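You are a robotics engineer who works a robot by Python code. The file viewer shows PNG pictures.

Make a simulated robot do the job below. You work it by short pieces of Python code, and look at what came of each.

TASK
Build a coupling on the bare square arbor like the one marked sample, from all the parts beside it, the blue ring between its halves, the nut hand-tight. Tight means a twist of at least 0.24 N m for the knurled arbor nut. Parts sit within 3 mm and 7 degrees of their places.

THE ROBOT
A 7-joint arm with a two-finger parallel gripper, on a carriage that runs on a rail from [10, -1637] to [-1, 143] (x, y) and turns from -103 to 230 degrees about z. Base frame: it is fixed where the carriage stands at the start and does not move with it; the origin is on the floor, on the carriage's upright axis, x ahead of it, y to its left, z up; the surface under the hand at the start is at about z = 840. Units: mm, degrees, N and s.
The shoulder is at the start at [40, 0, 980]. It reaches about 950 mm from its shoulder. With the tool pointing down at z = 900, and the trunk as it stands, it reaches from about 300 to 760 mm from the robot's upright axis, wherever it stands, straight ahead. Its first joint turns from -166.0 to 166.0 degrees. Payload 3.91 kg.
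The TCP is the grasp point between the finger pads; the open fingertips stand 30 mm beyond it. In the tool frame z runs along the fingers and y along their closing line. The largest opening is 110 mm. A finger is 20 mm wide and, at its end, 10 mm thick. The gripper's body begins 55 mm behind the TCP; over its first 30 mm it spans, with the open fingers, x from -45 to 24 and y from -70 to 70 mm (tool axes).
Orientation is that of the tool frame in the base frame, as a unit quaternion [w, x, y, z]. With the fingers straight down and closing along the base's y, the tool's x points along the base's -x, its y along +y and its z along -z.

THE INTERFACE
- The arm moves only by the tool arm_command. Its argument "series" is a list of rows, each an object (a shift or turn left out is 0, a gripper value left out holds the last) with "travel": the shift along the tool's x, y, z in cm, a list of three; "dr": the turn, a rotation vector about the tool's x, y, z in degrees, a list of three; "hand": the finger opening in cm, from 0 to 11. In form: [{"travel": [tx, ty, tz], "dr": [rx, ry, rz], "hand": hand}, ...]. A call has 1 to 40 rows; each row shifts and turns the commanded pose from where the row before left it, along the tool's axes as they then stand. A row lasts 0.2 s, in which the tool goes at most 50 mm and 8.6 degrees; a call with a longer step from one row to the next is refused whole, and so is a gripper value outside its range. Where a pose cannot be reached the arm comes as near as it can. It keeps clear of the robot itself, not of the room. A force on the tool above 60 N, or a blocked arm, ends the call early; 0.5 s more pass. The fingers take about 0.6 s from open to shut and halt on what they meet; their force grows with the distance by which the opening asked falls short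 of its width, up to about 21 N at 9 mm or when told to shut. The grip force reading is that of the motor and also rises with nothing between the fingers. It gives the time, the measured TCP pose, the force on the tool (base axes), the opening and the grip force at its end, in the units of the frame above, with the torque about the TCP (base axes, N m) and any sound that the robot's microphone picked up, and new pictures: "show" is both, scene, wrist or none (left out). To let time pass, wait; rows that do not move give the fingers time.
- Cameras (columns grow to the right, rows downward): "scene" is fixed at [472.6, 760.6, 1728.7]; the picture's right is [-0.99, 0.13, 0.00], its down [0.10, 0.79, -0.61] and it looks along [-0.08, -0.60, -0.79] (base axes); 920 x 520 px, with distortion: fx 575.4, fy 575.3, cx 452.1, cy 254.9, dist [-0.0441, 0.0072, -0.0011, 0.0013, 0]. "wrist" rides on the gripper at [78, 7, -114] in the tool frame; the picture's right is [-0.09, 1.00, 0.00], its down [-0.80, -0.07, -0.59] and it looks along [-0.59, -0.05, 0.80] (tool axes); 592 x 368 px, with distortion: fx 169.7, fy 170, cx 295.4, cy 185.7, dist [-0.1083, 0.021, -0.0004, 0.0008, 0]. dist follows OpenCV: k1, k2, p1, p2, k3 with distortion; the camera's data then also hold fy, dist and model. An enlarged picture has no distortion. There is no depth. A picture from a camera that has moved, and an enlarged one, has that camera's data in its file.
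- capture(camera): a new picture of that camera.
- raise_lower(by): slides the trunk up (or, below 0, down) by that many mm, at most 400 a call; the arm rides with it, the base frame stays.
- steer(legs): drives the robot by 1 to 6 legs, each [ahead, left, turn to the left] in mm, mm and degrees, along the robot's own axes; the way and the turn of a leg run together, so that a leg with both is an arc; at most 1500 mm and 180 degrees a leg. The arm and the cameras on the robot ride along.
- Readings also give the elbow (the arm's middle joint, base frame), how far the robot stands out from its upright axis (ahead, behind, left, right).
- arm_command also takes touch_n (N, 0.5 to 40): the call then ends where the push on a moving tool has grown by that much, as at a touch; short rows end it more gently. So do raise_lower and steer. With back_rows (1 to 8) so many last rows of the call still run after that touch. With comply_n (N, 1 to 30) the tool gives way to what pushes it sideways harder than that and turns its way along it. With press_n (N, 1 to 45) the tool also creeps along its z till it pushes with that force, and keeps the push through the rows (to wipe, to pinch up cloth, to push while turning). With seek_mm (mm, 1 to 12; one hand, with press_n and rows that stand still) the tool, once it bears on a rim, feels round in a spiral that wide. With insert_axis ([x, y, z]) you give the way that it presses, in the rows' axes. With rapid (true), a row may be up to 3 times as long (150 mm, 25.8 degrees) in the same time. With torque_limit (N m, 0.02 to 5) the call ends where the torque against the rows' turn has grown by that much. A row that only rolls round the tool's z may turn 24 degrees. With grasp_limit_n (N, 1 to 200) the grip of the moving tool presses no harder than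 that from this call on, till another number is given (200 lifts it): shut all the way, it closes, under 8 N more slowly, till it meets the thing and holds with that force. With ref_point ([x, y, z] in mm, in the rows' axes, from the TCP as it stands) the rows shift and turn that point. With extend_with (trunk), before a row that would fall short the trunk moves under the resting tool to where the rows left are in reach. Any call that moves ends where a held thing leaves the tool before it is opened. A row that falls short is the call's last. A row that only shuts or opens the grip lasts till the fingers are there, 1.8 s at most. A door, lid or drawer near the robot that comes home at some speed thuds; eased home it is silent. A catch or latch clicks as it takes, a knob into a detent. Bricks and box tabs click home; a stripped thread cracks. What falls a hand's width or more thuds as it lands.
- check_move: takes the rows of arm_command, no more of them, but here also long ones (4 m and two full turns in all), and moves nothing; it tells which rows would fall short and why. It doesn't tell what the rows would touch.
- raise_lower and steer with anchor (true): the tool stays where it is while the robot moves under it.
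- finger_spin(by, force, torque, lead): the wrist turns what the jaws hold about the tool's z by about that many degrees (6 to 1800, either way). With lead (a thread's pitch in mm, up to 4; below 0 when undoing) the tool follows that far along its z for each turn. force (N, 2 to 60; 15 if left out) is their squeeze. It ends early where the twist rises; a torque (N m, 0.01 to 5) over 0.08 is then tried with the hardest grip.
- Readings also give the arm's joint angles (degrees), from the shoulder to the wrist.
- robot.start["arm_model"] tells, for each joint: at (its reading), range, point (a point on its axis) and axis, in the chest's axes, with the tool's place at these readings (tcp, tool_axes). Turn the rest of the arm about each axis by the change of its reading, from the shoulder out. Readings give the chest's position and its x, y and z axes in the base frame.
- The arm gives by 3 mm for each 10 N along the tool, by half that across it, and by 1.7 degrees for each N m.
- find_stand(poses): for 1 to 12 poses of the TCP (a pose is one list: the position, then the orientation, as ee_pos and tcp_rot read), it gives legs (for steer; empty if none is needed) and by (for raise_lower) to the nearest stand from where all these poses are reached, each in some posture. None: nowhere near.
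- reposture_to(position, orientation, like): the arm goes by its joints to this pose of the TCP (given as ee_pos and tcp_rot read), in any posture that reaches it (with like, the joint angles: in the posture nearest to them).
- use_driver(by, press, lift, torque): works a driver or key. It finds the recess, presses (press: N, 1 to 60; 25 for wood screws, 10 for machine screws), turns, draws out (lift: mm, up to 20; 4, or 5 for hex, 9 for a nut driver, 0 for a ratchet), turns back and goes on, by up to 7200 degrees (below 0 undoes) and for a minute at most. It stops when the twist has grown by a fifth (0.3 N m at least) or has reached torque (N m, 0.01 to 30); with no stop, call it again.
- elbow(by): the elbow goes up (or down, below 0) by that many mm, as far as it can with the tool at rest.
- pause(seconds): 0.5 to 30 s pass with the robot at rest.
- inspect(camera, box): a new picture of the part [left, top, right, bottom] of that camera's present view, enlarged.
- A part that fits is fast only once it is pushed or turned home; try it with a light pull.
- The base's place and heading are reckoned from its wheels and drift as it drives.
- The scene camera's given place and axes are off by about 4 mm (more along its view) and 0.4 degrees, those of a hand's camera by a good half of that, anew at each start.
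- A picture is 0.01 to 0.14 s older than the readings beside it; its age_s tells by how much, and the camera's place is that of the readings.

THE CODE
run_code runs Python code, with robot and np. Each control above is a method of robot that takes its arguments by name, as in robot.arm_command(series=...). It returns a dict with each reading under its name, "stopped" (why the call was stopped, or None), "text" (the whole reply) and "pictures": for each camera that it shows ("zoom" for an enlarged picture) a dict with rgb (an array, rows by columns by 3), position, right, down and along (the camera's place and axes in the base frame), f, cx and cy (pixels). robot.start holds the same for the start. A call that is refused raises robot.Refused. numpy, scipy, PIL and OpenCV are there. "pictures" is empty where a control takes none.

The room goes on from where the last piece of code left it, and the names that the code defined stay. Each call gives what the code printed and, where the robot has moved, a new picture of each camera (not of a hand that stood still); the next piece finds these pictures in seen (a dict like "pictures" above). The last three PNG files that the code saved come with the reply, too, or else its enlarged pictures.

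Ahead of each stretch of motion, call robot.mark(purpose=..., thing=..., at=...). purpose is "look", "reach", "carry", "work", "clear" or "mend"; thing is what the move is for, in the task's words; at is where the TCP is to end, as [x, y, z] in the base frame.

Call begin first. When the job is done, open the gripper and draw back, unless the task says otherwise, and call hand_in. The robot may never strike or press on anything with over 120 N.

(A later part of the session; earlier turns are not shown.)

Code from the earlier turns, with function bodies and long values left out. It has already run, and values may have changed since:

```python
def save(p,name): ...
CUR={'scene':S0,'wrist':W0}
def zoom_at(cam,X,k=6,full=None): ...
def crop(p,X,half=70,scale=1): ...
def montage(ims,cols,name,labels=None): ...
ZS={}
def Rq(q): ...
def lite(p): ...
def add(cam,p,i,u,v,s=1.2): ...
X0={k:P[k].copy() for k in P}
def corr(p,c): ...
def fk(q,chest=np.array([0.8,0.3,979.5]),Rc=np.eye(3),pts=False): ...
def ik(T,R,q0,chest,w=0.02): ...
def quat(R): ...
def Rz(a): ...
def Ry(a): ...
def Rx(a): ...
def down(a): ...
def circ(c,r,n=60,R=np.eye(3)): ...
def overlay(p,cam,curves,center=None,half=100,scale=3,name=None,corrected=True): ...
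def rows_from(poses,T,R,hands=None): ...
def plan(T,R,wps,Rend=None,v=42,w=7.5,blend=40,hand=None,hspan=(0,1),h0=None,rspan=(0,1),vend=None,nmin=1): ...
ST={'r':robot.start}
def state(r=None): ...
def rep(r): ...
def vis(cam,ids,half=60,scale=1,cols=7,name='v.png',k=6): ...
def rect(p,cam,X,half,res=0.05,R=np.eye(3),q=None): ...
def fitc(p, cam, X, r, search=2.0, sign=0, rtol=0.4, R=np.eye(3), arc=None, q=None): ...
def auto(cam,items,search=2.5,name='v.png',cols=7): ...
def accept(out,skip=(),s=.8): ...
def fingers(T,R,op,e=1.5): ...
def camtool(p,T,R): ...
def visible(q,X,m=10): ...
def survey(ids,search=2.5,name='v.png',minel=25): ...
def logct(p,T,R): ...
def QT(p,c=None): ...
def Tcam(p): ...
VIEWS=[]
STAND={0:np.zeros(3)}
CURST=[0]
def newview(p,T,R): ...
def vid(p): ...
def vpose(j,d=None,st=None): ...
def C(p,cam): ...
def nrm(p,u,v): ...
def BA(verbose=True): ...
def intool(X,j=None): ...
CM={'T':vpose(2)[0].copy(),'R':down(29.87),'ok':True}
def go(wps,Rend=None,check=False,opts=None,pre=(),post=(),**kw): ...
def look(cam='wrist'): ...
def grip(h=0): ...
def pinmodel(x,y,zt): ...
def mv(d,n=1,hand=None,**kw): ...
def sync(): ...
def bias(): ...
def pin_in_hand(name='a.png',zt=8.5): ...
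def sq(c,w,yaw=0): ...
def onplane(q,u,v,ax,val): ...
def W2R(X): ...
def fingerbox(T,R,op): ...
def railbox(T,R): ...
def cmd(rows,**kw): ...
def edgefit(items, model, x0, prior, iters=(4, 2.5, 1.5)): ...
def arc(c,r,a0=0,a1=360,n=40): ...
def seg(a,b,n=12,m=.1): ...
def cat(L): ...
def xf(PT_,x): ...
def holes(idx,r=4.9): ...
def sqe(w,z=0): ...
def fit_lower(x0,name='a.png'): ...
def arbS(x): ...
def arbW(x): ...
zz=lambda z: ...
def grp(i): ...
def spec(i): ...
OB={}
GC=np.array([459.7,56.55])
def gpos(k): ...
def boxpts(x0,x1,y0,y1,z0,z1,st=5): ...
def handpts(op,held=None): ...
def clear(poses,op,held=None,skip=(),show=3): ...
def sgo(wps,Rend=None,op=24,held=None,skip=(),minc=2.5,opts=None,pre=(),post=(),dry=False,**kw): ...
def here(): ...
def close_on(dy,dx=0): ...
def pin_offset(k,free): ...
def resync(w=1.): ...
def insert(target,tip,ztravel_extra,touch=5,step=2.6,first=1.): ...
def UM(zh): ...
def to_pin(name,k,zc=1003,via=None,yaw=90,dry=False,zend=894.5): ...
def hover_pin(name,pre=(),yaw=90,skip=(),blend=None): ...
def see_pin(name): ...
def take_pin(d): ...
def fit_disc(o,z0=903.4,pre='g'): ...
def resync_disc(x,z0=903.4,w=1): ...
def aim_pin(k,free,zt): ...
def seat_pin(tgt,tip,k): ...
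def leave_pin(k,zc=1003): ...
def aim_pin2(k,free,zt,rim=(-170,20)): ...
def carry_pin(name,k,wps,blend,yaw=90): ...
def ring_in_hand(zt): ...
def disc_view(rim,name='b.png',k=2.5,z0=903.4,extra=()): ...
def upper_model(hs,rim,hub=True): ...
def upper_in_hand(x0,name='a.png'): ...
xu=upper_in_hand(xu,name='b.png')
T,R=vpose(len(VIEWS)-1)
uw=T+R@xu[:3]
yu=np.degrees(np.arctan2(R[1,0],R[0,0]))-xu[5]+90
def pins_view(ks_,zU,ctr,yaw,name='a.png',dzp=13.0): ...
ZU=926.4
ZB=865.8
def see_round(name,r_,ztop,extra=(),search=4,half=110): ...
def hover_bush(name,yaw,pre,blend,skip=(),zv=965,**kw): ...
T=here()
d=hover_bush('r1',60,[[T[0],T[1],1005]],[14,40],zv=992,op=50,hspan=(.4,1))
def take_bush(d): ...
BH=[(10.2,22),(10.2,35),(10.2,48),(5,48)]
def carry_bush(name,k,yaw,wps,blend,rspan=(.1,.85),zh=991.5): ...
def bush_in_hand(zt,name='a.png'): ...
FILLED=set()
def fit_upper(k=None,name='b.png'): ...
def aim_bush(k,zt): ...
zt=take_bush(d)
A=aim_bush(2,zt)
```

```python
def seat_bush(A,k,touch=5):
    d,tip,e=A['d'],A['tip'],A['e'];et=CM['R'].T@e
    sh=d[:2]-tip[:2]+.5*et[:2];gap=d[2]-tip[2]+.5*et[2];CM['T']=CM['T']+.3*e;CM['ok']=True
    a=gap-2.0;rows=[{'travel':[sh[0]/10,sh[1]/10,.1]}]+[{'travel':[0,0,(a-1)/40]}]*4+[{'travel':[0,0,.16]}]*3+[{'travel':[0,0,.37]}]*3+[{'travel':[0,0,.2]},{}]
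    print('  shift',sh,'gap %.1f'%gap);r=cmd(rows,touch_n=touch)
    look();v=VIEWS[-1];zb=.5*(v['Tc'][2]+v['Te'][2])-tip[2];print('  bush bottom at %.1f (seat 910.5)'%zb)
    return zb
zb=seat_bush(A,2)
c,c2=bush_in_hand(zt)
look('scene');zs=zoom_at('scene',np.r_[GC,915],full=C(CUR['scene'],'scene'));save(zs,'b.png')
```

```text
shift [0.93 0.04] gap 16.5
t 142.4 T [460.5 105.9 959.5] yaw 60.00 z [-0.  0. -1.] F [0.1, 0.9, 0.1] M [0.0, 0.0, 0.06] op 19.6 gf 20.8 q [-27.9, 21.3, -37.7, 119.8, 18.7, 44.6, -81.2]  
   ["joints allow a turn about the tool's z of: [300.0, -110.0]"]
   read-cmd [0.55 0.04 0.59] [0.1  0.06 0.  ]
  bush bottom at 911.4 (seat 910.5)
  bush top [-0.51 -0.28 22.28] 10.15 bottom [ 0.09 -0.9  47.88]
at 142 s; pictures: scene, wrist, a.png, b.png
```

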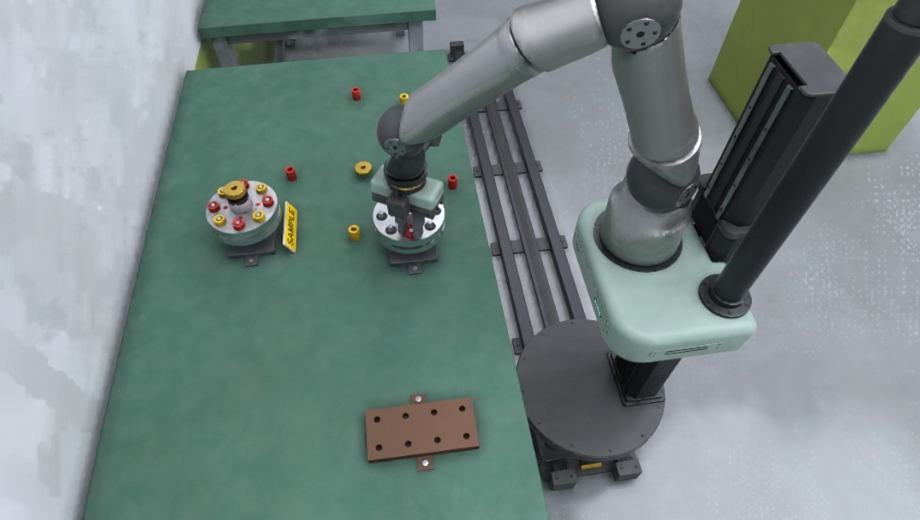

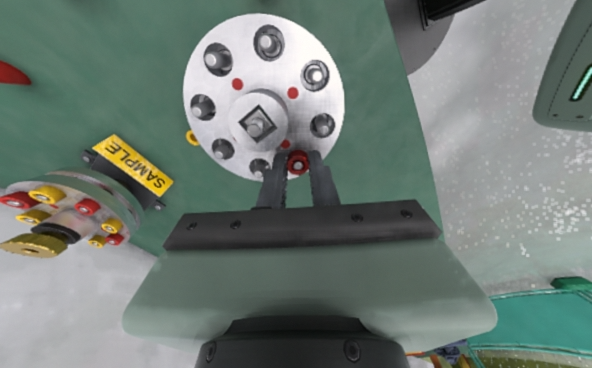

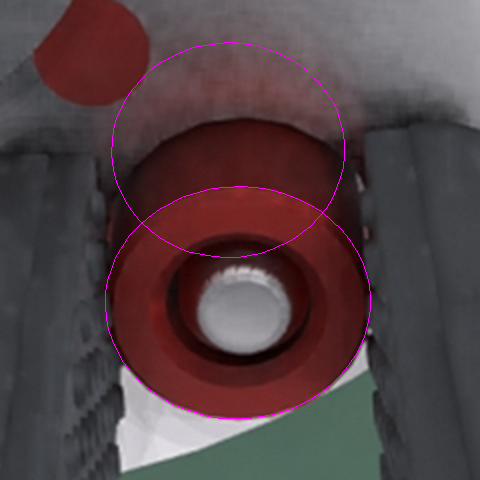

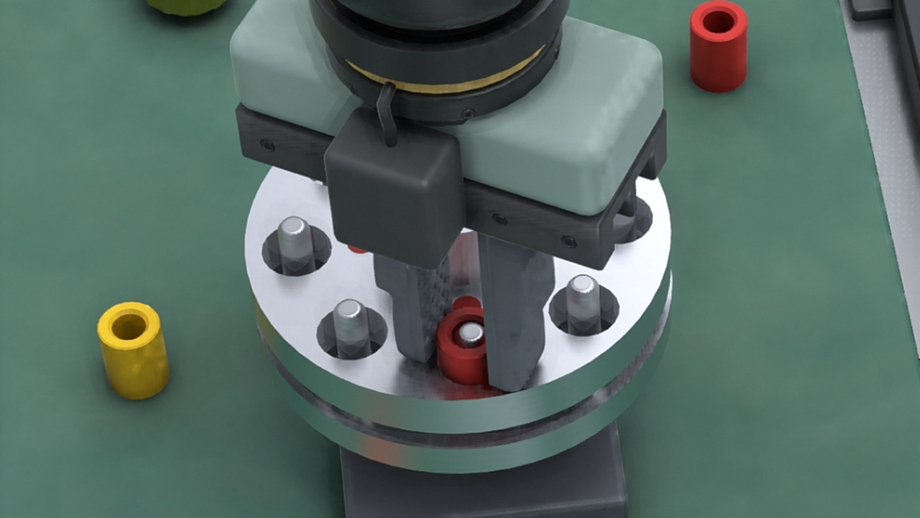

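```python
def leave_bush(k,zc):
    FILLED.add(k);OB[f'B{k}']=(*gpos(k),10.2,937.5);T=here()
    robot.mark(purpose='clear',thing='bush',at=[float(T[0]),float(T[1]),float(zc)]);grip(26);return [[T[0],T[1],zc]]
pre=leave_bush(2,1006)
d=hover_bush('r3',60,pre+[[560,-4,1000]],[16,50,30],skip=[('finger','B2'),('finger','P2')],zv=950,op=28)
```

```text
t 143.0 T [460.4 105.9 959.5] yaw 60.00 z [-0.  0. -1.] F [0.2, -0.4, 0.1] M [-0.02, -0.01, 0.03] op 26.3 gf 0.0 q [-27.9, 21.3, -37.7, 119.8, 18.7, 44.6, -81.2]  
   ['mean force: [-0.23, 0.02, 0.07]', "joints allow a turn about the tool's z of: [300.0, -110.0]"]
   read-cmd [0.45 0.04 0.59] [0.1  0.06 0.  ]
  clearance [(('finger', 'P1'), 7.9), (('finger', 'low'), 10.7), (('finger', 'hub'), 11.8)]
t 146.0 T [ 699.6 -154.7  902.6] yaw 59.75 z [-0.  0. -1.] F [-0.1, 0.4, -0.4] M [-0.01, -0.01, -0.01] op 33.1 gf 0.1 q [14.9, 69.7, -30.2, 37.6, 29.1, 77.5, -93.0]  
   ["joints allow a turn about the tool's z of: [270.0, -80.0]"]
   read-cmd [-0.86  0.31 -2.4 ] [ 0.2   0.11 -0.25]
r3 in tool [-0.95 -0.5  38.06] r 10.14 sc 35 world off [0.52 0.72 0.  ]
at 146 s; pictures: scene, wrist, a.png
```

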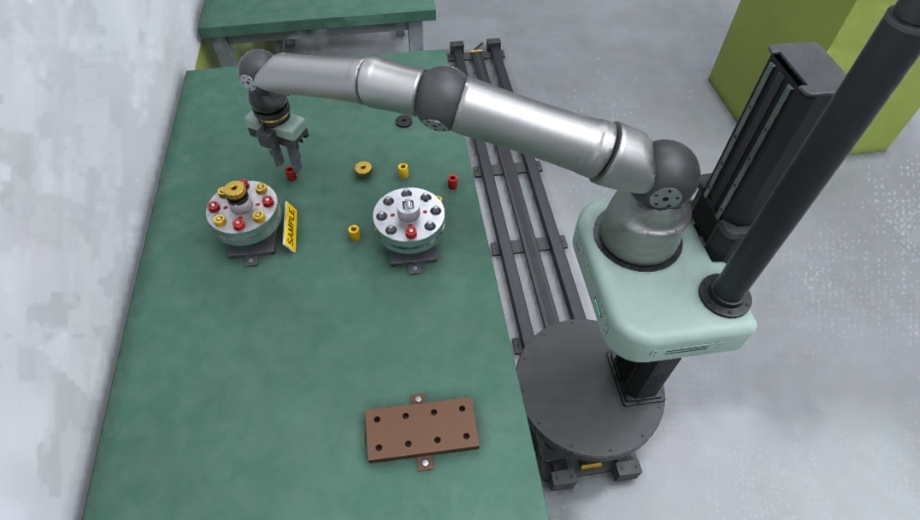

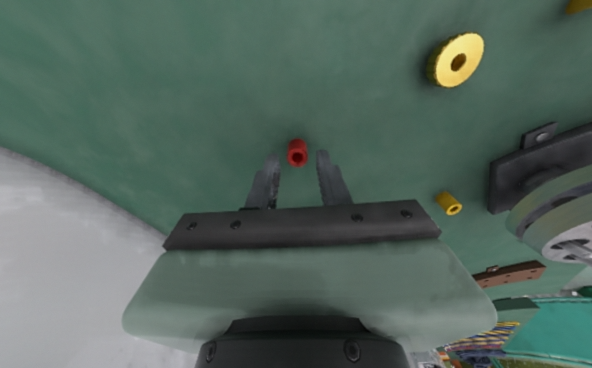

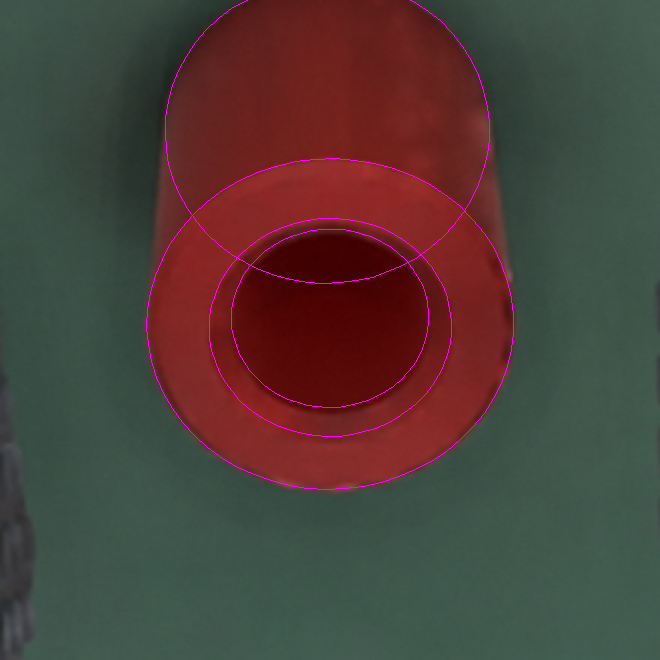

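```python
look('scene');qs=C(CUR['scene'],'scene');zs=zoom_at('scene',np.r_[GC,925],full=qs)
m=cat(holes([0,1,3,4],10.75)+[arc([0,0,0],65.9,-30,210,120),arc([0,0,-16],65.9,20,160,60),arc([0,0,-23],65.9,20,160,60),arc([0,0,-35],65.9,20,160,60)])
overlay(zs,'scene',[p[None] for p in (m[0]+np.r_[GC,ZU])[::4]]+[circ(np.r_[gpos(2),936.5],10.1),circ(np.r_[GC,950.4],20.8)],center=np.r_[GC,920],half=250,scale=2,name='c.png')
d[2]-=.5
zt=take_bush(d)
carry_bush('r3',0,60,[945,[545,20,1001]],[30,40])
A=aim_bush(0,zt)
```

```text
t 147.1 T [ 701.5 -153.3  889. ] yaw 60.00 z [-0.  0. -1.] F [0.6, 0.2, 0.8] M [-0.01, 0.05, -0.01] op 19.3 gf 21.5 q [14.8, 70.6, -29.9, 38.0, 29.1, 76.2, -93.0]  
   ['mean force: [-0.03, -0.02, -0.18]', "joints allow a turn about the tool's z of: [270.0, -80.0]"]
   read-cmd [0.53 1.24 0.36] [0.14 0.21 0.  ]
  zt 23.0
  clearance [(('held', 'P0'), 3.9), (('finger', 'hub'), 13.1), (('held', 'low'), 17.0)]
t 149.9 T [511.1  58.3 993.5] yaw 60.00 z [-0.  0. -1.] F [-0.6, -0.4, 0.2] M [-0.02, -0.02, 0.02] op 19.3 gf 21.5 q [-22.4, 26.3, -40.5, 107.2, 21.0, 54.2, -87.4]  
   ["joints allow a turn about the tool's z of: [300.0, -100.0]"]
   read-cmd [0.61 2.05 2.  ] [0.14 0.21 0.  ]
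  bush top [ 1.29 -0.23 23.  ] 10.05 bottom [ 1.26 -0.26 48.6 ]
  upper [-0.04 -1.14] dz 0.26 yaw 0.41 e 0.14 n 430
  hole in tool [ 1.47 -0.11 65.57] tip [ 1.28 -0.24 49.  ] actual-cmd [0.7  1.63 0.47]
at 150 s; pictures: scene, wrist, c.png, a.png, b.png
```

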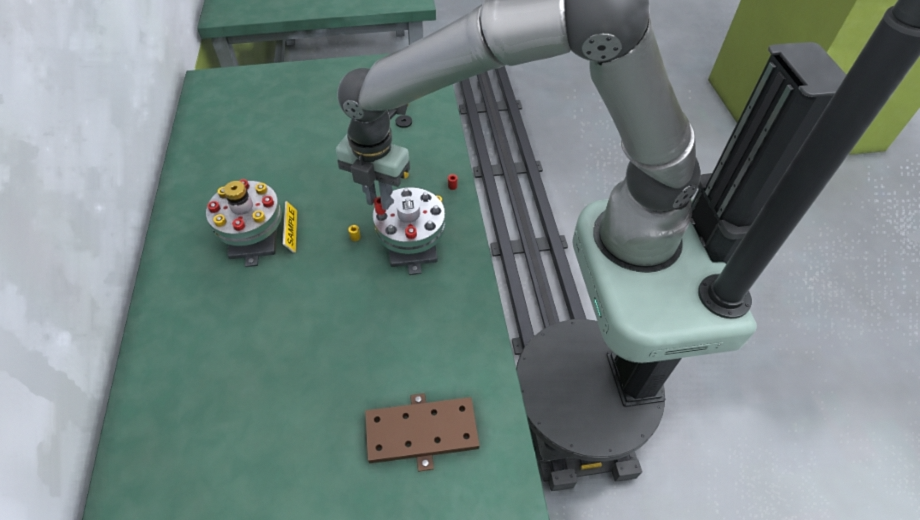

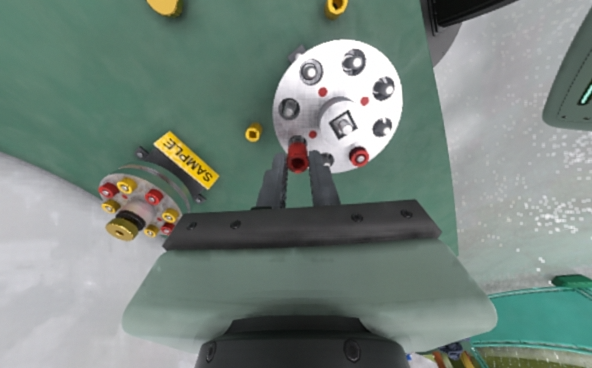

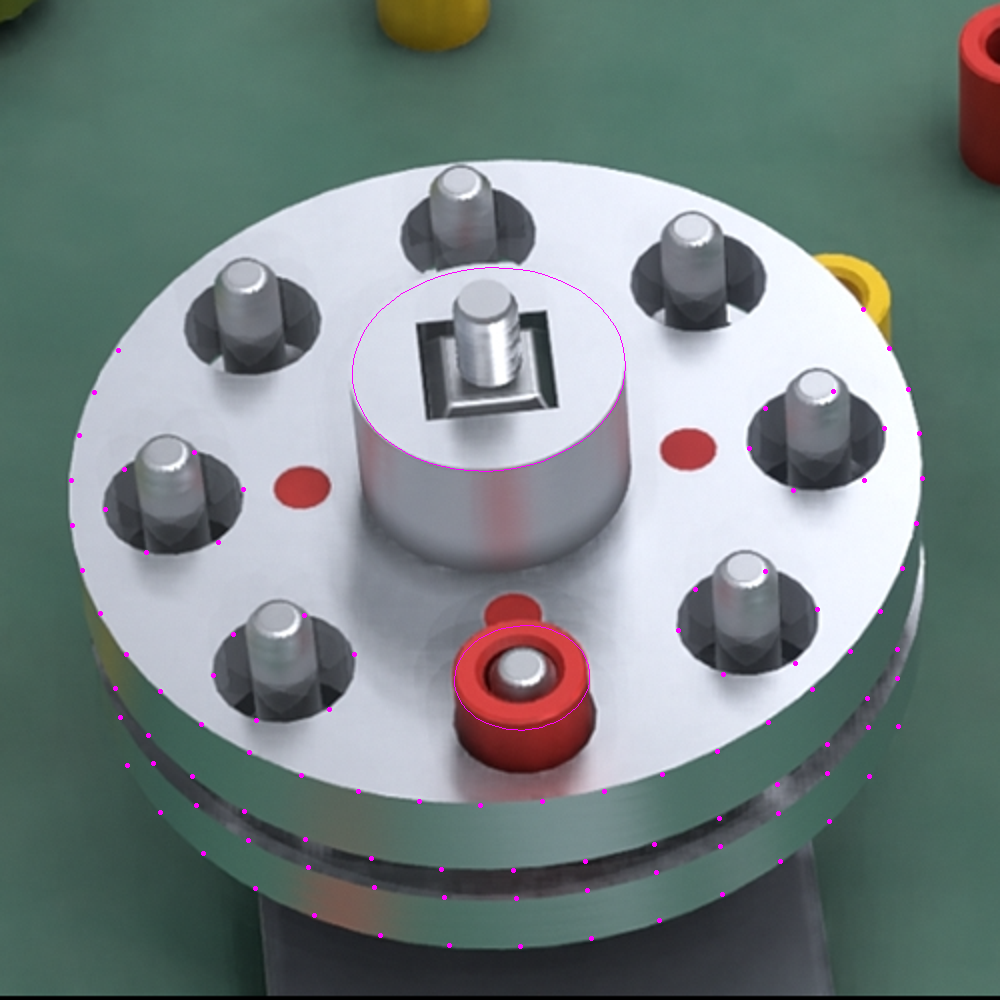

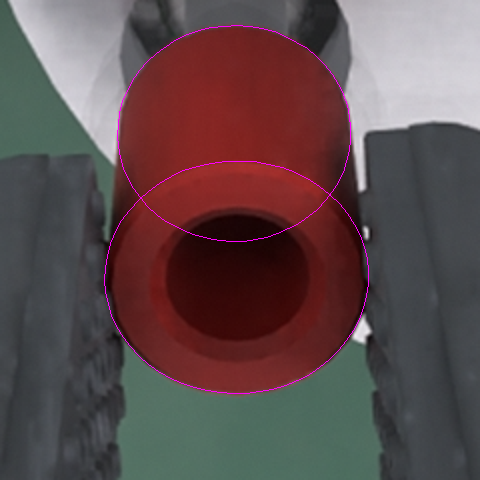

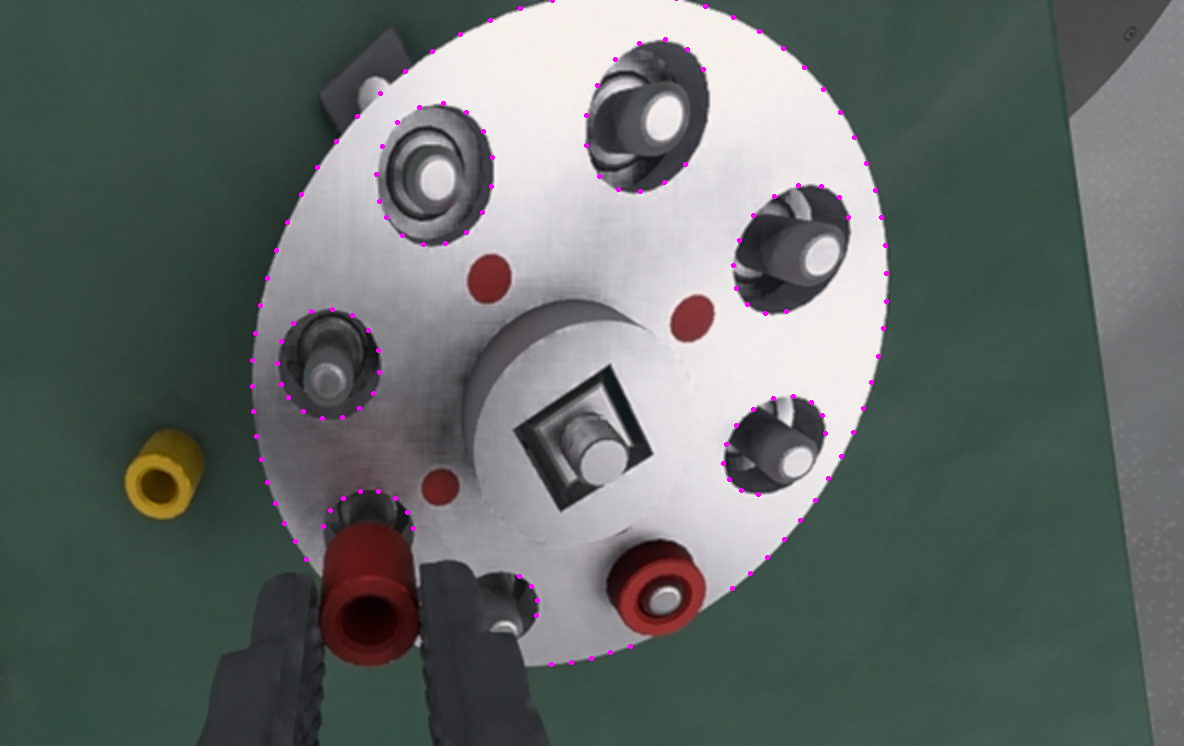

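```python
def seat_bush(A,k,touch=5,we=.3):
    d,tip,e=A['d'],A['tip'],A['e'];et=CM['R'].T@e
    sh=d[:2]-tip[:2]+we*et[:2];gap=d[2]-tip[2]+we*et[2];CM['T']=CM['T']+.5*e;CM['ok']=True
    a=gap-2.0;rows=[{'travel':[sh[0]/10,sh[1]/10,.1]}]+[{'travel':[0,0,(a-1)/40]}]*4+[{'travel':[0,0,.16]}]*3+[{'travel':[0,0,.36]}]*3+[{'travel':[0,0,.18]},{}]
    print('  shift',sh,'gap %.1f'%gap);r=cmd(rows,touch_n=touch)
    look();v=VIEWS[-1];zb=.5*(v['Tc'][2]+v['Te'][2])-tip[2];print('  bush bottom at %.1f (seat 911)'%zb)
    if zb>914: raise RuntimeError('bush not home')
    return zb
zb=seat_bush(A,0)
pre=leave_bush(0,985)
sgo(pre,down(60),op=26,skip=[('finger','B0'),('finger','P0')],v=20)
clear([(CM['T']+[0,-170,0],CM['R'])],26)
```

```text
shift [-0.34  0.19] gap 16.4
t 152.0 T [510.6  57.7 977.4] yaw 59.85 z [ 0.01  0.   -1.  ] F [0.1, -1.1, 0.1] M [-0.01, -0.01, 0.03] op 19.3 gf 21.3 q [-21.4, 27.4, -39.3, 108.3, 22.0, 51.8, -88.4] STOP stopped in row 8: the force on the tool changed by as much as was asked; the commanded pose now lies on the row's line, as far along as the tool got
   ["joints allow a turn about the tool's z of: [300.0, -150.0]", "stopped in row 8: the force on the tool changed by as much as was asked; the commanded pose now lies on the row's line, as far along as the tool got"]
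   read-cmd [-0.25  0.25 17.49] [ 0.17 -0.3  -0.16]
   T reset
  bush bottom at 928.4 (seat 911)
Traceback (most recent call last):
  File "code84", line 10, in <module>
    zb=seat_bush(A,0)
  File "code84", line 8, in seat_bush
    if zb>914: raise RuntimeError('bush not home')
               ^^^^^^^^^^^^^^^^^^^^^^^^^^^^^^^^^^^
RuntimeError: bush not home
at 152 s; pictures: scene, wrist
```

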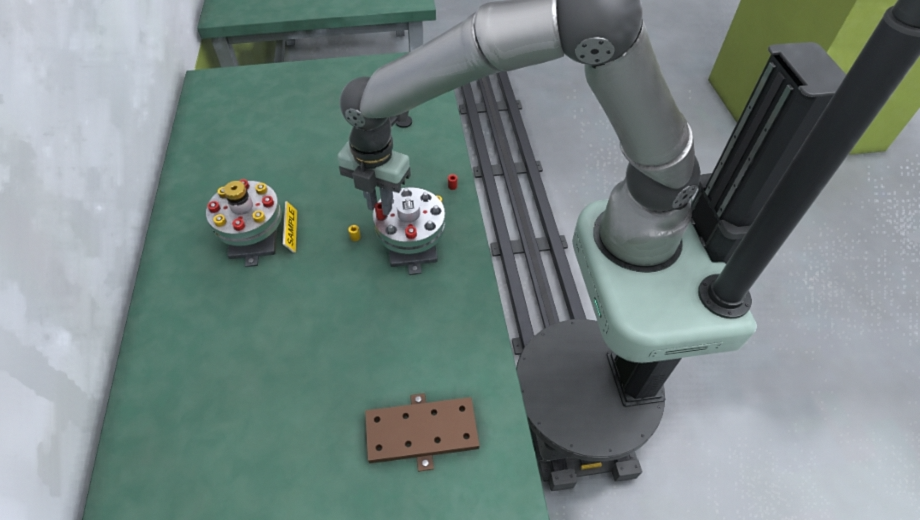

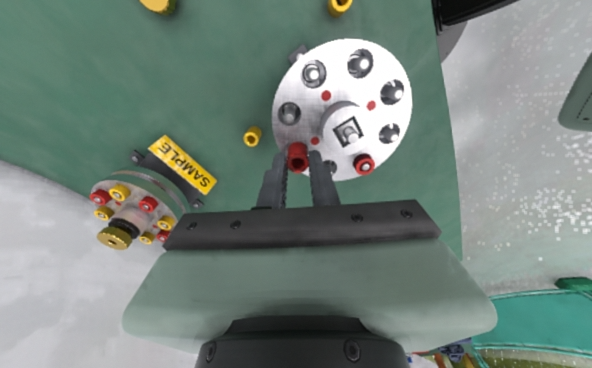

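```python
A=aim_bush(0,zt)
x=A['x'];tgt=np.r_[x[:2]+Rz(x[5])[:2,:2]@(gpos(0)-GC),x[2]]
z=zoom_at('wrist',tgt,full=C(CUR['wrist'],'wrist'));a=overlay(z,'wrist',[circ(tgt,10.75)],center=tgt,half=90,scale=3)
look('scene');t2=np.r_[GC+Rz(x[5])[:2,:2]@(gpos(0)-GC),ZU];zs=zoom_at('scene',t2,full=C(CUR['scene'],'scene'));b=overlay(zs,'scene',[circ(t2,10.75)],center=t2,half=54,scale=5)
montage([a,b],2,'c.png')
```

```text
bush top [ 1.29 -0.22 23.  ] 10.04 bottom [ 1.62  0.82 48.6 ]
  upper [-0.63  0.5 ] dz 1.15 yaw 0.35 e 0.15 n 386
  hole in tool [ 0.35  0.62 49.89] tip [ 1.45  0.3  49.  ] actual-cmd [ 0.53 -1.21 -1.11]
at 152 s; pictures: a.png, b.png, c.png
```

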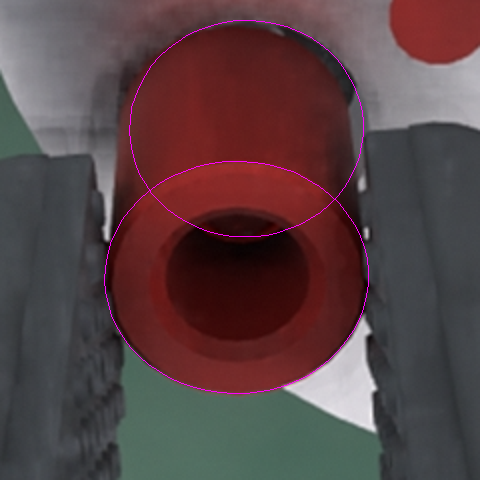

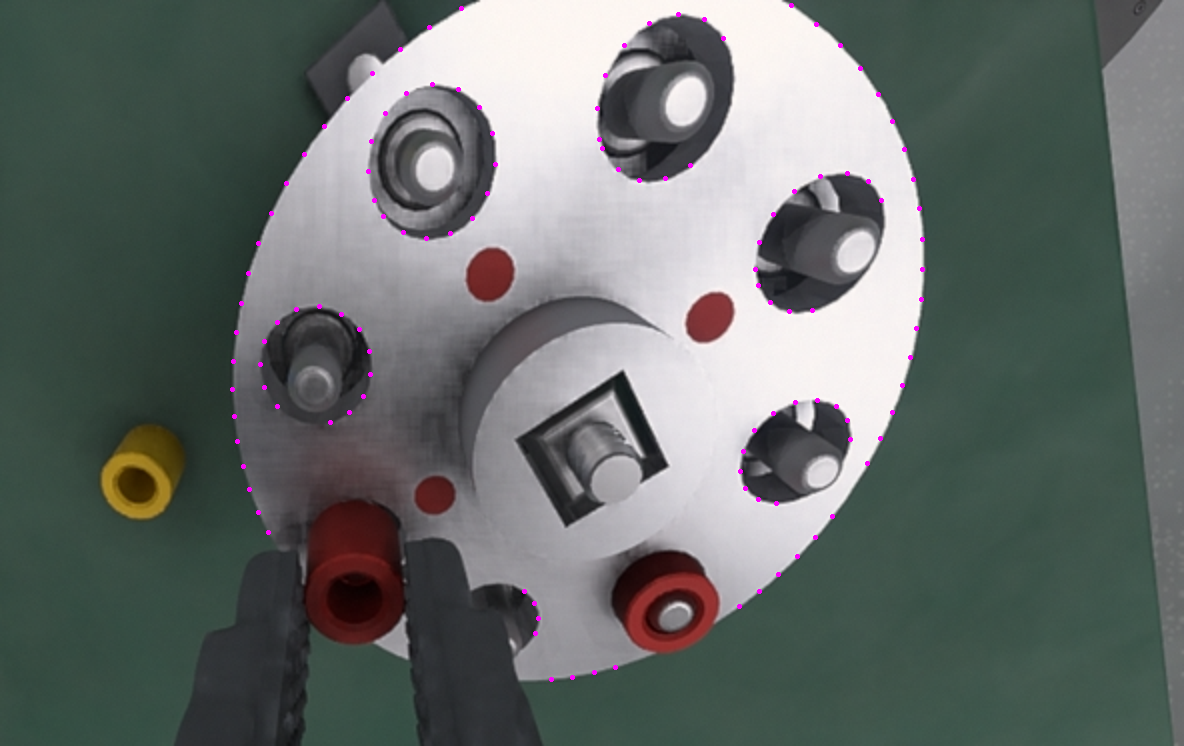

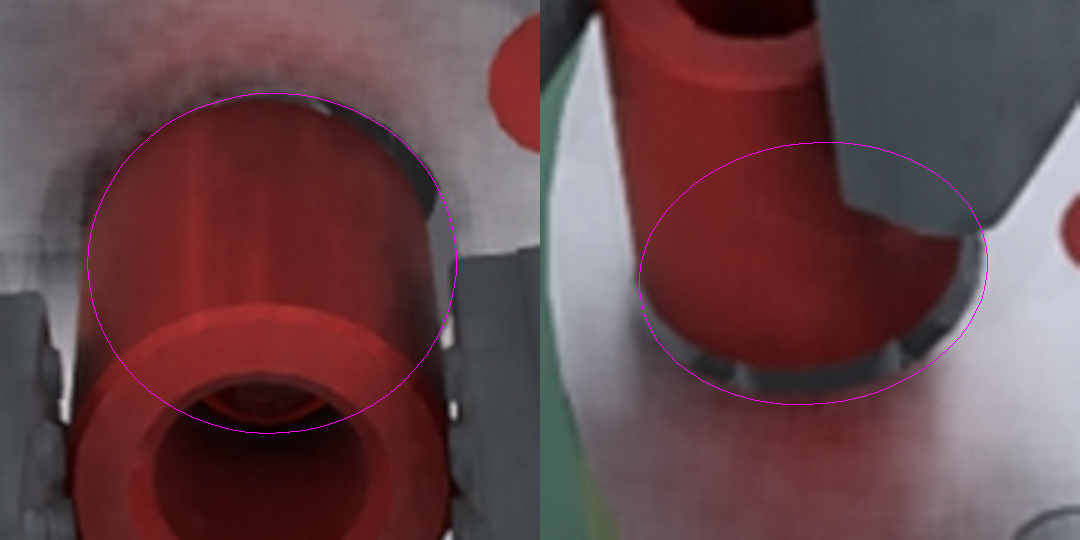

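```python
def finish_bush(sh,tipz,tot,touch=5):
    rows=[{'travel':[sh[0]/10,sh[1]/10,-.04]},{}]+[{'travel':[0,0,.15]}]*3+[{'travel':[0,0,(tot-6)/30]}]*3+[{'travel':[0,0,.19]},{}]
    r=cmd(rows,touch_n=touch);look();v=VIEWS[-1];zb=.5*(v['Tc'][2]+v['Te'][2])-tipz;print('  bush bottom at %.1f (seat 911)'%zb)
    if zb>914: raise RuntimeError('bush not home')
CM['T']=CM['T']+A['e'];CM['ok']=True
robot.mark(purpose='mend',thing='red bush',at=[509.7,56.6,960.])
finish_bush([-.9,.85],49,16.2)
```

```text
t 154.2 T [509.3  58.2 961.2] yaw 59.85 z [ 0.01  0.   -1.  ] F [1.0, -0.2, 1.5] M [-0.03, -0.02, -0.02] op 19.3 gf 20.7 q [-20.7, 28.6, -38.2, 109.4, 23.0, 49.7, -89.0]  
   ["joints allow a turn about the tool's z of: [300.0, -150.0]"]
   read-cmd [-1.54  0.51  1.11] [ 0.17 -0.3  -0.16]
  bush bottom at 912.0 (seat 911)
at 154 s; pictures: scene, wrist
```

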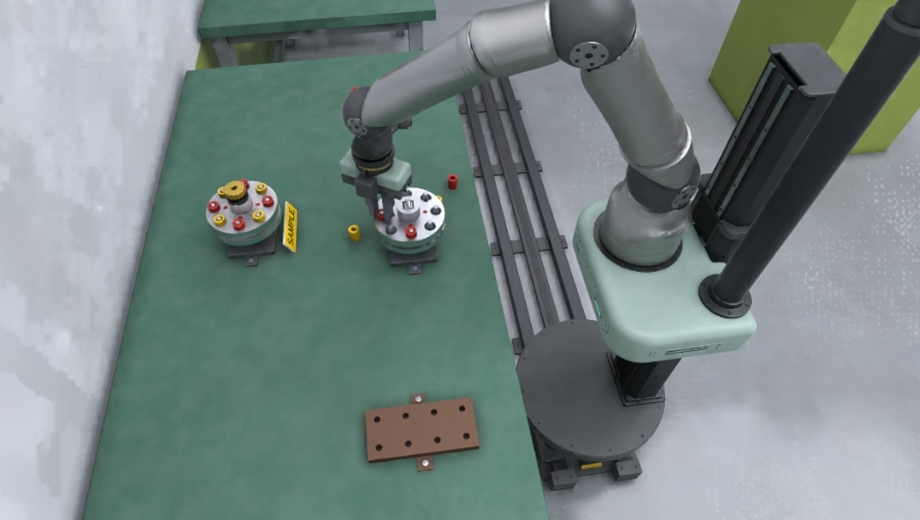

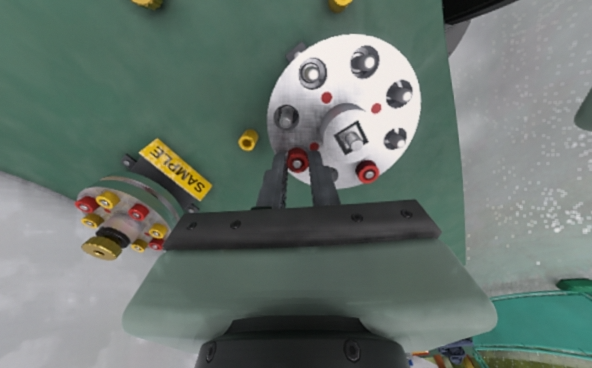

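```python
pre=leave_bush(0,990)
sgo(pre,down(60),op=26,skip=[('finger','B0'),('finger','P0')],v=20)
print(clear([(CM['T']+[0,-200,0],CM['R'])],26))
p=X0['r4'];robot.mark(purpose='reach',thing='red bush',at=[float(p[0]),float(p[1]),887.3])
r0=ST['r'];r=robot.steer(legs=[[1.2,-200,0]]);ST['r']=r;rep(r);print(r0['robot x, y, heading'],r['robot x, y, heading'])
CURST[0]=3;STAND[3]=STAND[2].copy();CM['ok']=False;CM['T']=CM['T']+[1.2,-200,0]
o=survey(['y3','r2','r4','y4','wash','y2'],search=4,minel=25)
```

```text
t 154.8 T [509.2  58.3 961.1] yaw 59.85 z [ 0.01  0.   -1.  ] F [-0.1, -0.4, 0.0] M [0.01, 0.0, 0.01] op 26.4 gf 0.0 q [-20.7, 28.6, -38.2, 109.4, 23.0, 49.7, -89.0]  
   ['mean force: [-0.21, -0.15, 0.67]', "joints allow a turn about the tool's z of: [300.0, -150.0]"]
   read-cmd [-1.64  0.61  1.01] [ 0.17 -0.3  -0.16]
  clearance [(('finger', 'hub'), 5.1), (('finger', 'P1'), 8.8), (('finger', 'low'), 11.1)]
t 155.6 T [510.5  57.8 992. ] yaw 59.85 z [ 0.01  0.   -1.  ] F [0.4, -0.5, 0.5] M [0.01, 0.01, -0.01] op 26.4 gf 0.1 q [-21.8, 25.8, -39.4, 107.8, 20.3, 53.4, -86.9]  
   ["joints allow a turn about the tool's z of: [300.0, -100.0]"]
   read-cmd [-0.34  0.11  2.  ] [ 0.17 -0.3  -0.16]
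  clearance [(('finger', 'hub'), 10.7), (('finger', 'arb'), 20.4), (('finger', 'P7'), 20.4)]
10.667428274703493
t 157.4 T [ 511.5 -139.3  991. ] yaw 59.85 z [ 0.01  0.   -1.  ] F [-0.2, 0.4, -0.3] M [-0.03, -0.02, 0.01] op 26.4 gf 0.0 q [-21.8, 25.8, -39.4, 107.8, 20.4, 53.3, -86.9]  
[-2.1, 139.2, 0.2] [1.6, -61.6, -0.1]
y3 [-0.59  0.08] r 10.10 sc 96 | r2 [-0.4  -0.16] r 10.09 sc 71 | y2 [-0.53 -0.39] r 10.08 sc 88 |
at 157 s; pictures: scene, wrist, v.png
```

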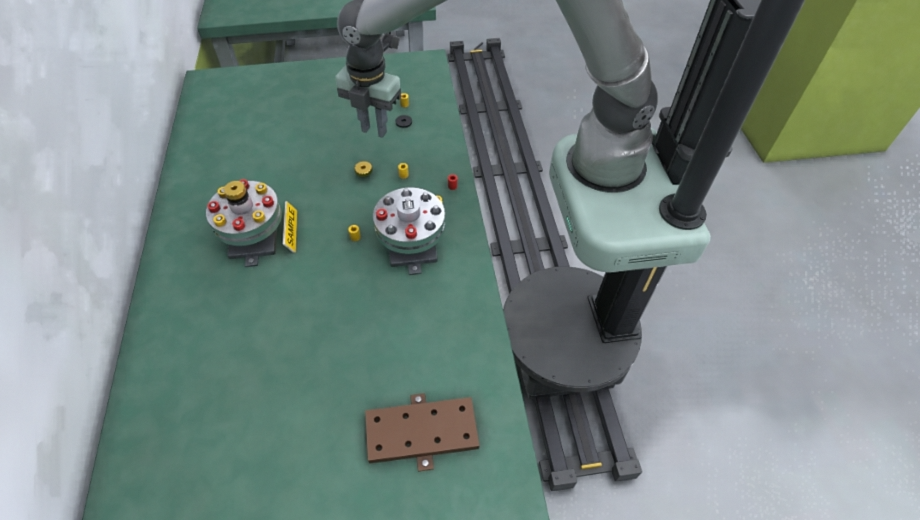

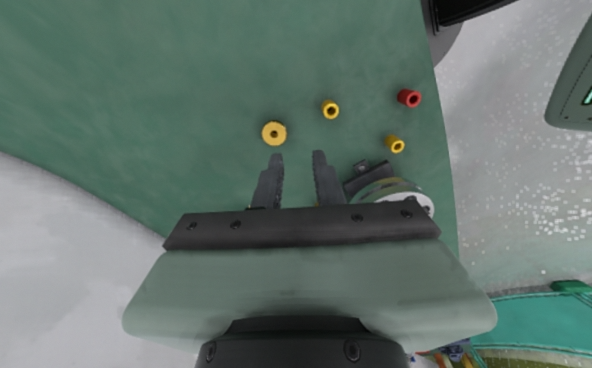

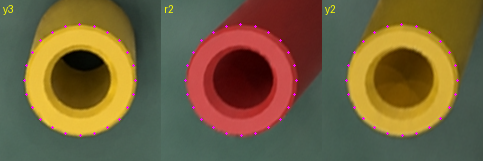

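```python
STAND[3]=STAND[3]+[.5,.15,0];CM['T']=VIEWS[-1]['T'].copy();CM['ok']=True;CM['R']=Rx(.15)@CM['R']
qf=C(CUR['wrist'],'wrist');zN=zoom_at('wrist',X0['nut'],full=qf);print(X0['nut'],X0['wash'])
n=X0['nut'];cv=[circ(n,18.5),circ(n,5.5),circ(n-[0,0,10],18.5),circ(n-[0,0,18],11)]
a=overlay(zN,'wrist',cv,center=n,half=90,scale=3);b=overlay(ZS['nut'],'scene',cv,center=n,half=90,scale=3);montage([a,b],2,'c.png')
d=hover_bush('r4',60,[],[35],zv=945,rspan=(0,1),hspan=(0,1))
```

```text
[ 545.05 -149.28  857.8 ] [ 445.99 -307.6   843.96]
  clearance [(('finger', 'y4'), 82.8), (('finger', 'y3'), 94.0), (('finger', 'wash'), 96.3)]
t 160.0 T [ 552.9 -413.2  905.8] yaw 59.85 z [ 0.01  0.   -1.  ] F [0.8, -1.1, 0.5] M [0.0, -0.01, -0.02] op 33.2 gf 0.1 q [15.1, 51.4, -33.1, 77.8, 30.0, 59.4, -113.4]  
   ["joints allow a turn about the tool's z of: [300.0, -110.0]"]
   read-cmd [ 0.14 -1.27  0.8 ] [ 0.17 -0.3  -0.16]
r4 in tool [-2.   -0.61 39.66] r 10.09 sc 34 world off [1.44 1.07 0.  ]
at 160 s; pictures: scene, wrist, c.png, a.png
```

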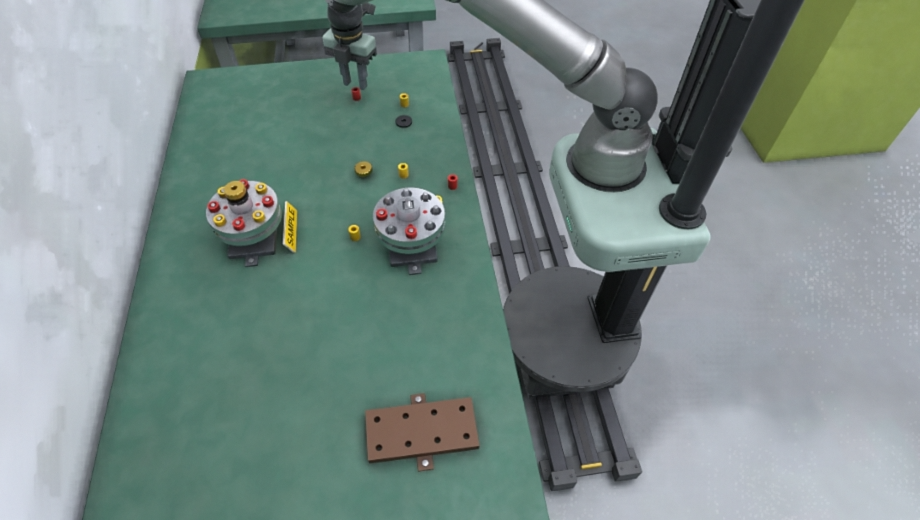

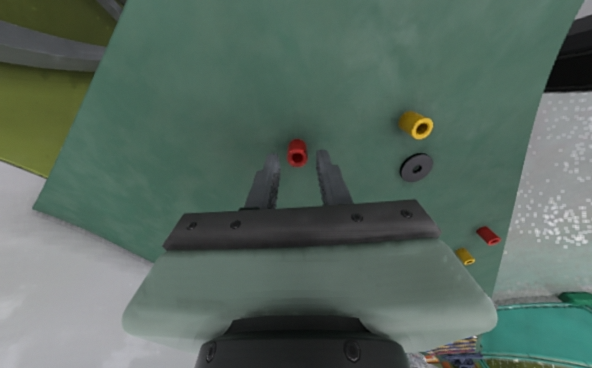

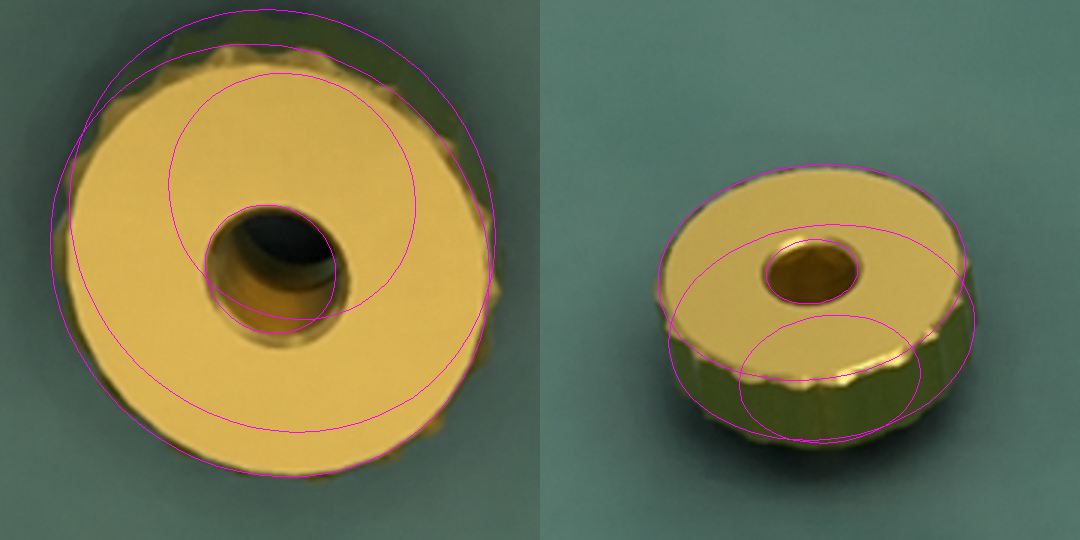

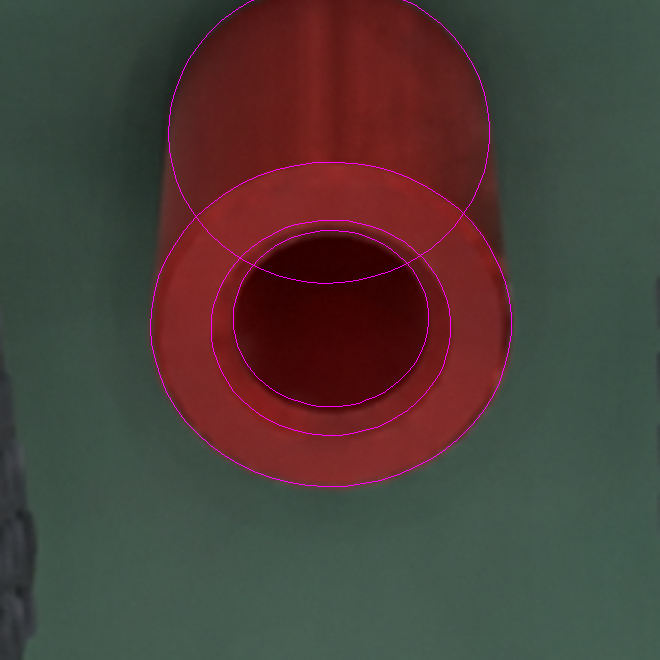

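```python
X0['wash'][2]=844.7
o=survey(['y4','wash'],search=4,name='c.png')
for _,_,i,c in o: X0[i]=c
zt=take_bush(d)
carry_bush('r4',6,60,[940,[472,-50,1001]],[30,40])
A=aim_bush(6,zt)
```

```text
y4 [1.72 0.88] r 10.11 sc 108 | wash [1.39 1.63] r 19.82 sc 30 | 
t 161.2 T [ 553.9 -412.5  886.2] yaw 59.85 z [ 0.01  0.   -1.  ] F [-0.4, 0.5, 0.4] M [-0.03, 0.02, 0.0] op 19.2 gf 21.3 q [15.5, 52.9, -32.2, 78.2, 30.5, 57.5, -113.5]  
   ['mean force: [0.02, 0.14, 0.05]', "joints allow a turn about the tool's z of: [300.0, -110.0]"]
   read-cmd [ 0.19 -1.64 -0.34] [ 0.17 -0.3  -0.16]
  zt 20.9
  clearance [(('held', 'P6'), 3.9), (('finger', 'hub'), 16.9), (('held', 'low'), 17.0)]
t 164.4 T [462.1   3.4 991.8] yaw 59.85 z [ 0.  0. -1.] F [-0.2, -0.7, 0.8] M [0.03, -0.01, 0.03] op 19.2 gf 21.1 q [-42.4, 18.3, -39.1, 117.4, 15.4, 49.1, -65.2]  
   ["joints allow a turn about the tool's z of: [280.0, -120.0]"]
   read-cmd [ 2.2  -2.79  0.3 ] [ 0.11 -0.2  -0.16]
  bush top [-0.59 -0.21 20.91] 10.11 bottom [-0.43 -0.2  46.51]
  upper [-0.72  1.13] dz 0.77 yaw 0.45 e 0.15 n 261
  hole in tool [-1.07  2.28 64.72] tip [-0.51 -0.21 46.91] actual-cmd [ 1.74 -2.11 -0.38]
at 164 s; pictures: scene, wrist, c.png, a.png, b.png
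```

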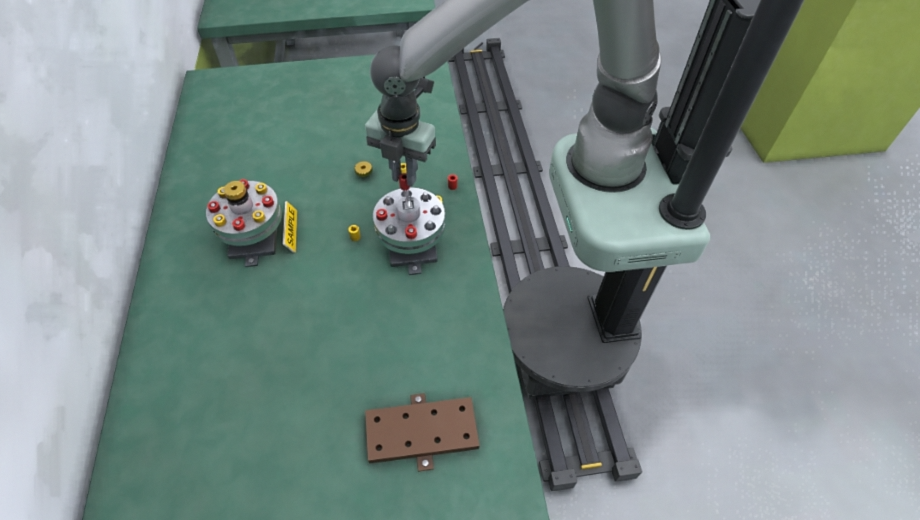

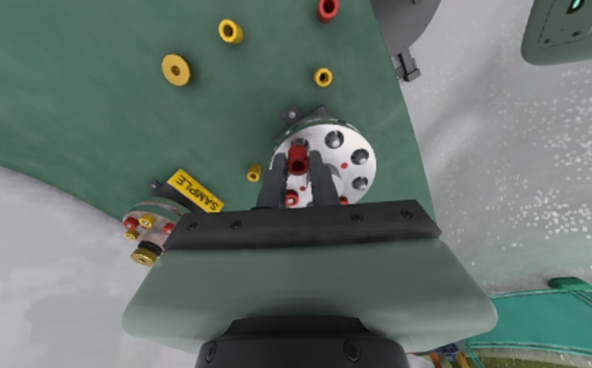

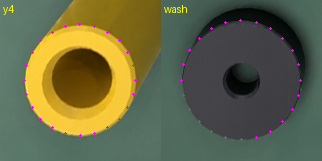

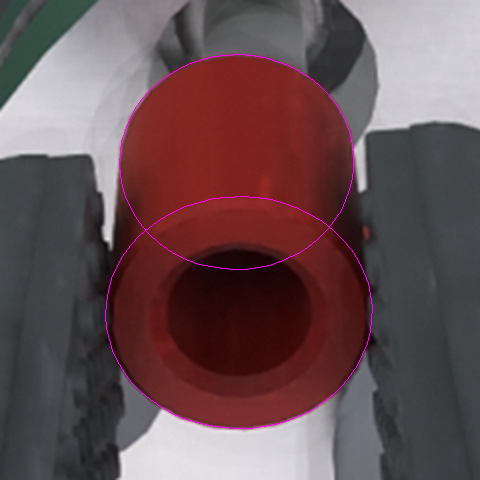

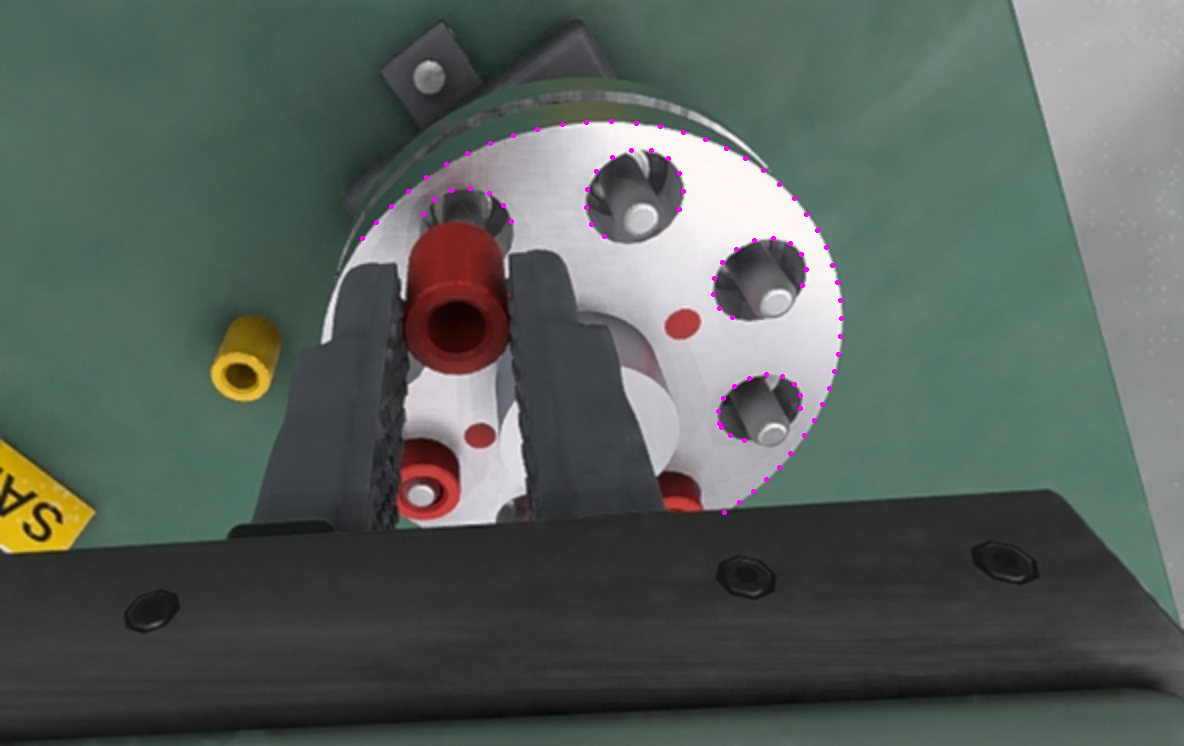

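```python
def seat_bush2(A,k,zt,touch=5,we=.3):
    d,tip,e=A['d'],A['tip'],A['e'];et=CM['R'].T@e
    sh=d[:2]-tip[:2]+we*et[:2];gap=d[2]-tip[2]+we*et[2];CM['T']=CM['T']+.6*e;CM['ok']=True
    a=gap-2.3;rows=[{'travel':[sh[0]/10,sh[1]/10,.1]}]+[{'travel':[0,0,(a-2.5)/30]}]*3+[{'travel':[0,0,.15]},{}]
    print('  shift',sh,'gap %.1f'%gap);r=cmd(rows,touch_n=touch)
    if r['stopped']: raise RuntimeError('touched early')
    x=fit_upper(k);tgt=np.r_[x[:2]+Rz(x[5])[:2,:2]@(gpos(k)-GC),x[2]];d=intool(tgt)
    e=VIEWS[-1]['T']-np.r_[x[:2]-GC,x[2]-ZU]-CM['T'];CM['T']=CM['T']+.5*e
    sh=d[:2]-tip[:2];gap=d[2]-tip[2];print('  shift',sh,'gap %.1f'%gap,'e',e)
    if np.hypot(*sh)<.3: sh=sh*0
    tot=min(gap+15.3,d[2]-31.0)
    rows=[{'travel':[sh[0]/10,sh[1]/10,.05]}]+[{'travel':[0,0,.15]}]*3+[{'travel':[0,0,(tot-6.8)/30]}]*3+[{'travel':[0,0,.18]},{}]
    r=cmd(rows,touch_n=touch);look();v=VIEWS[-1];zb=.5*(v['Tc'][2]+v['Te'][2])-tip[2];print('  bush bottom at %.1f (seat 911)'%zb)
    if zb>914: raise RuntimeError('bush not home')
seat_bush2(A,6,zt)
```

```text
shift [-0.27  1.72] gap 17.9
t 165.8 T [458.8   6.5 975.6] yaw 59.85 z [ 0.01  0.   -1.  ] F [1.5, -0.6, -0.7] M [0.02, 0.01, -0.02] op 19.2 gf 21.1 q [-41.6, 19.7, -38.0, 118.8, 16.7, 46.5, -66.2]  
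   ["joints allow a turn about the tool's z of: [280.0, -120.0]"]
   read-cmd [-0.79  0.48 -0.04] [ 0.17 -0.3  -0.16]
  upper [0.03 0.44] dz 1.03 yaw 0.39 e 0.14 n 219
  shift [-0.45 -0.12] gap 1.1 e [-0.18 -0.55 -1.21]
t 167.8 T [460.2   7.4 959.1] yaw 59.85 z [ 0.  0. -1.] F [0.3, 0.4, 0.4] M [0.01, 0.01, 0.0] op 19.2 gf 20.6 q [-40.5, 21.3, -36.8, 119.5, 18.3, 44.4, -67.4]  
   ["joints allow a turn about the tool's z of: [280.0, -120.0]"]
   read-cmd [0.38 1.33 0.49] [ 0.02 -0.26 -0.16]
  bush bottom at 912.4 (seat 911)
at 168 s; pictures: scene, wrist, b.png
```

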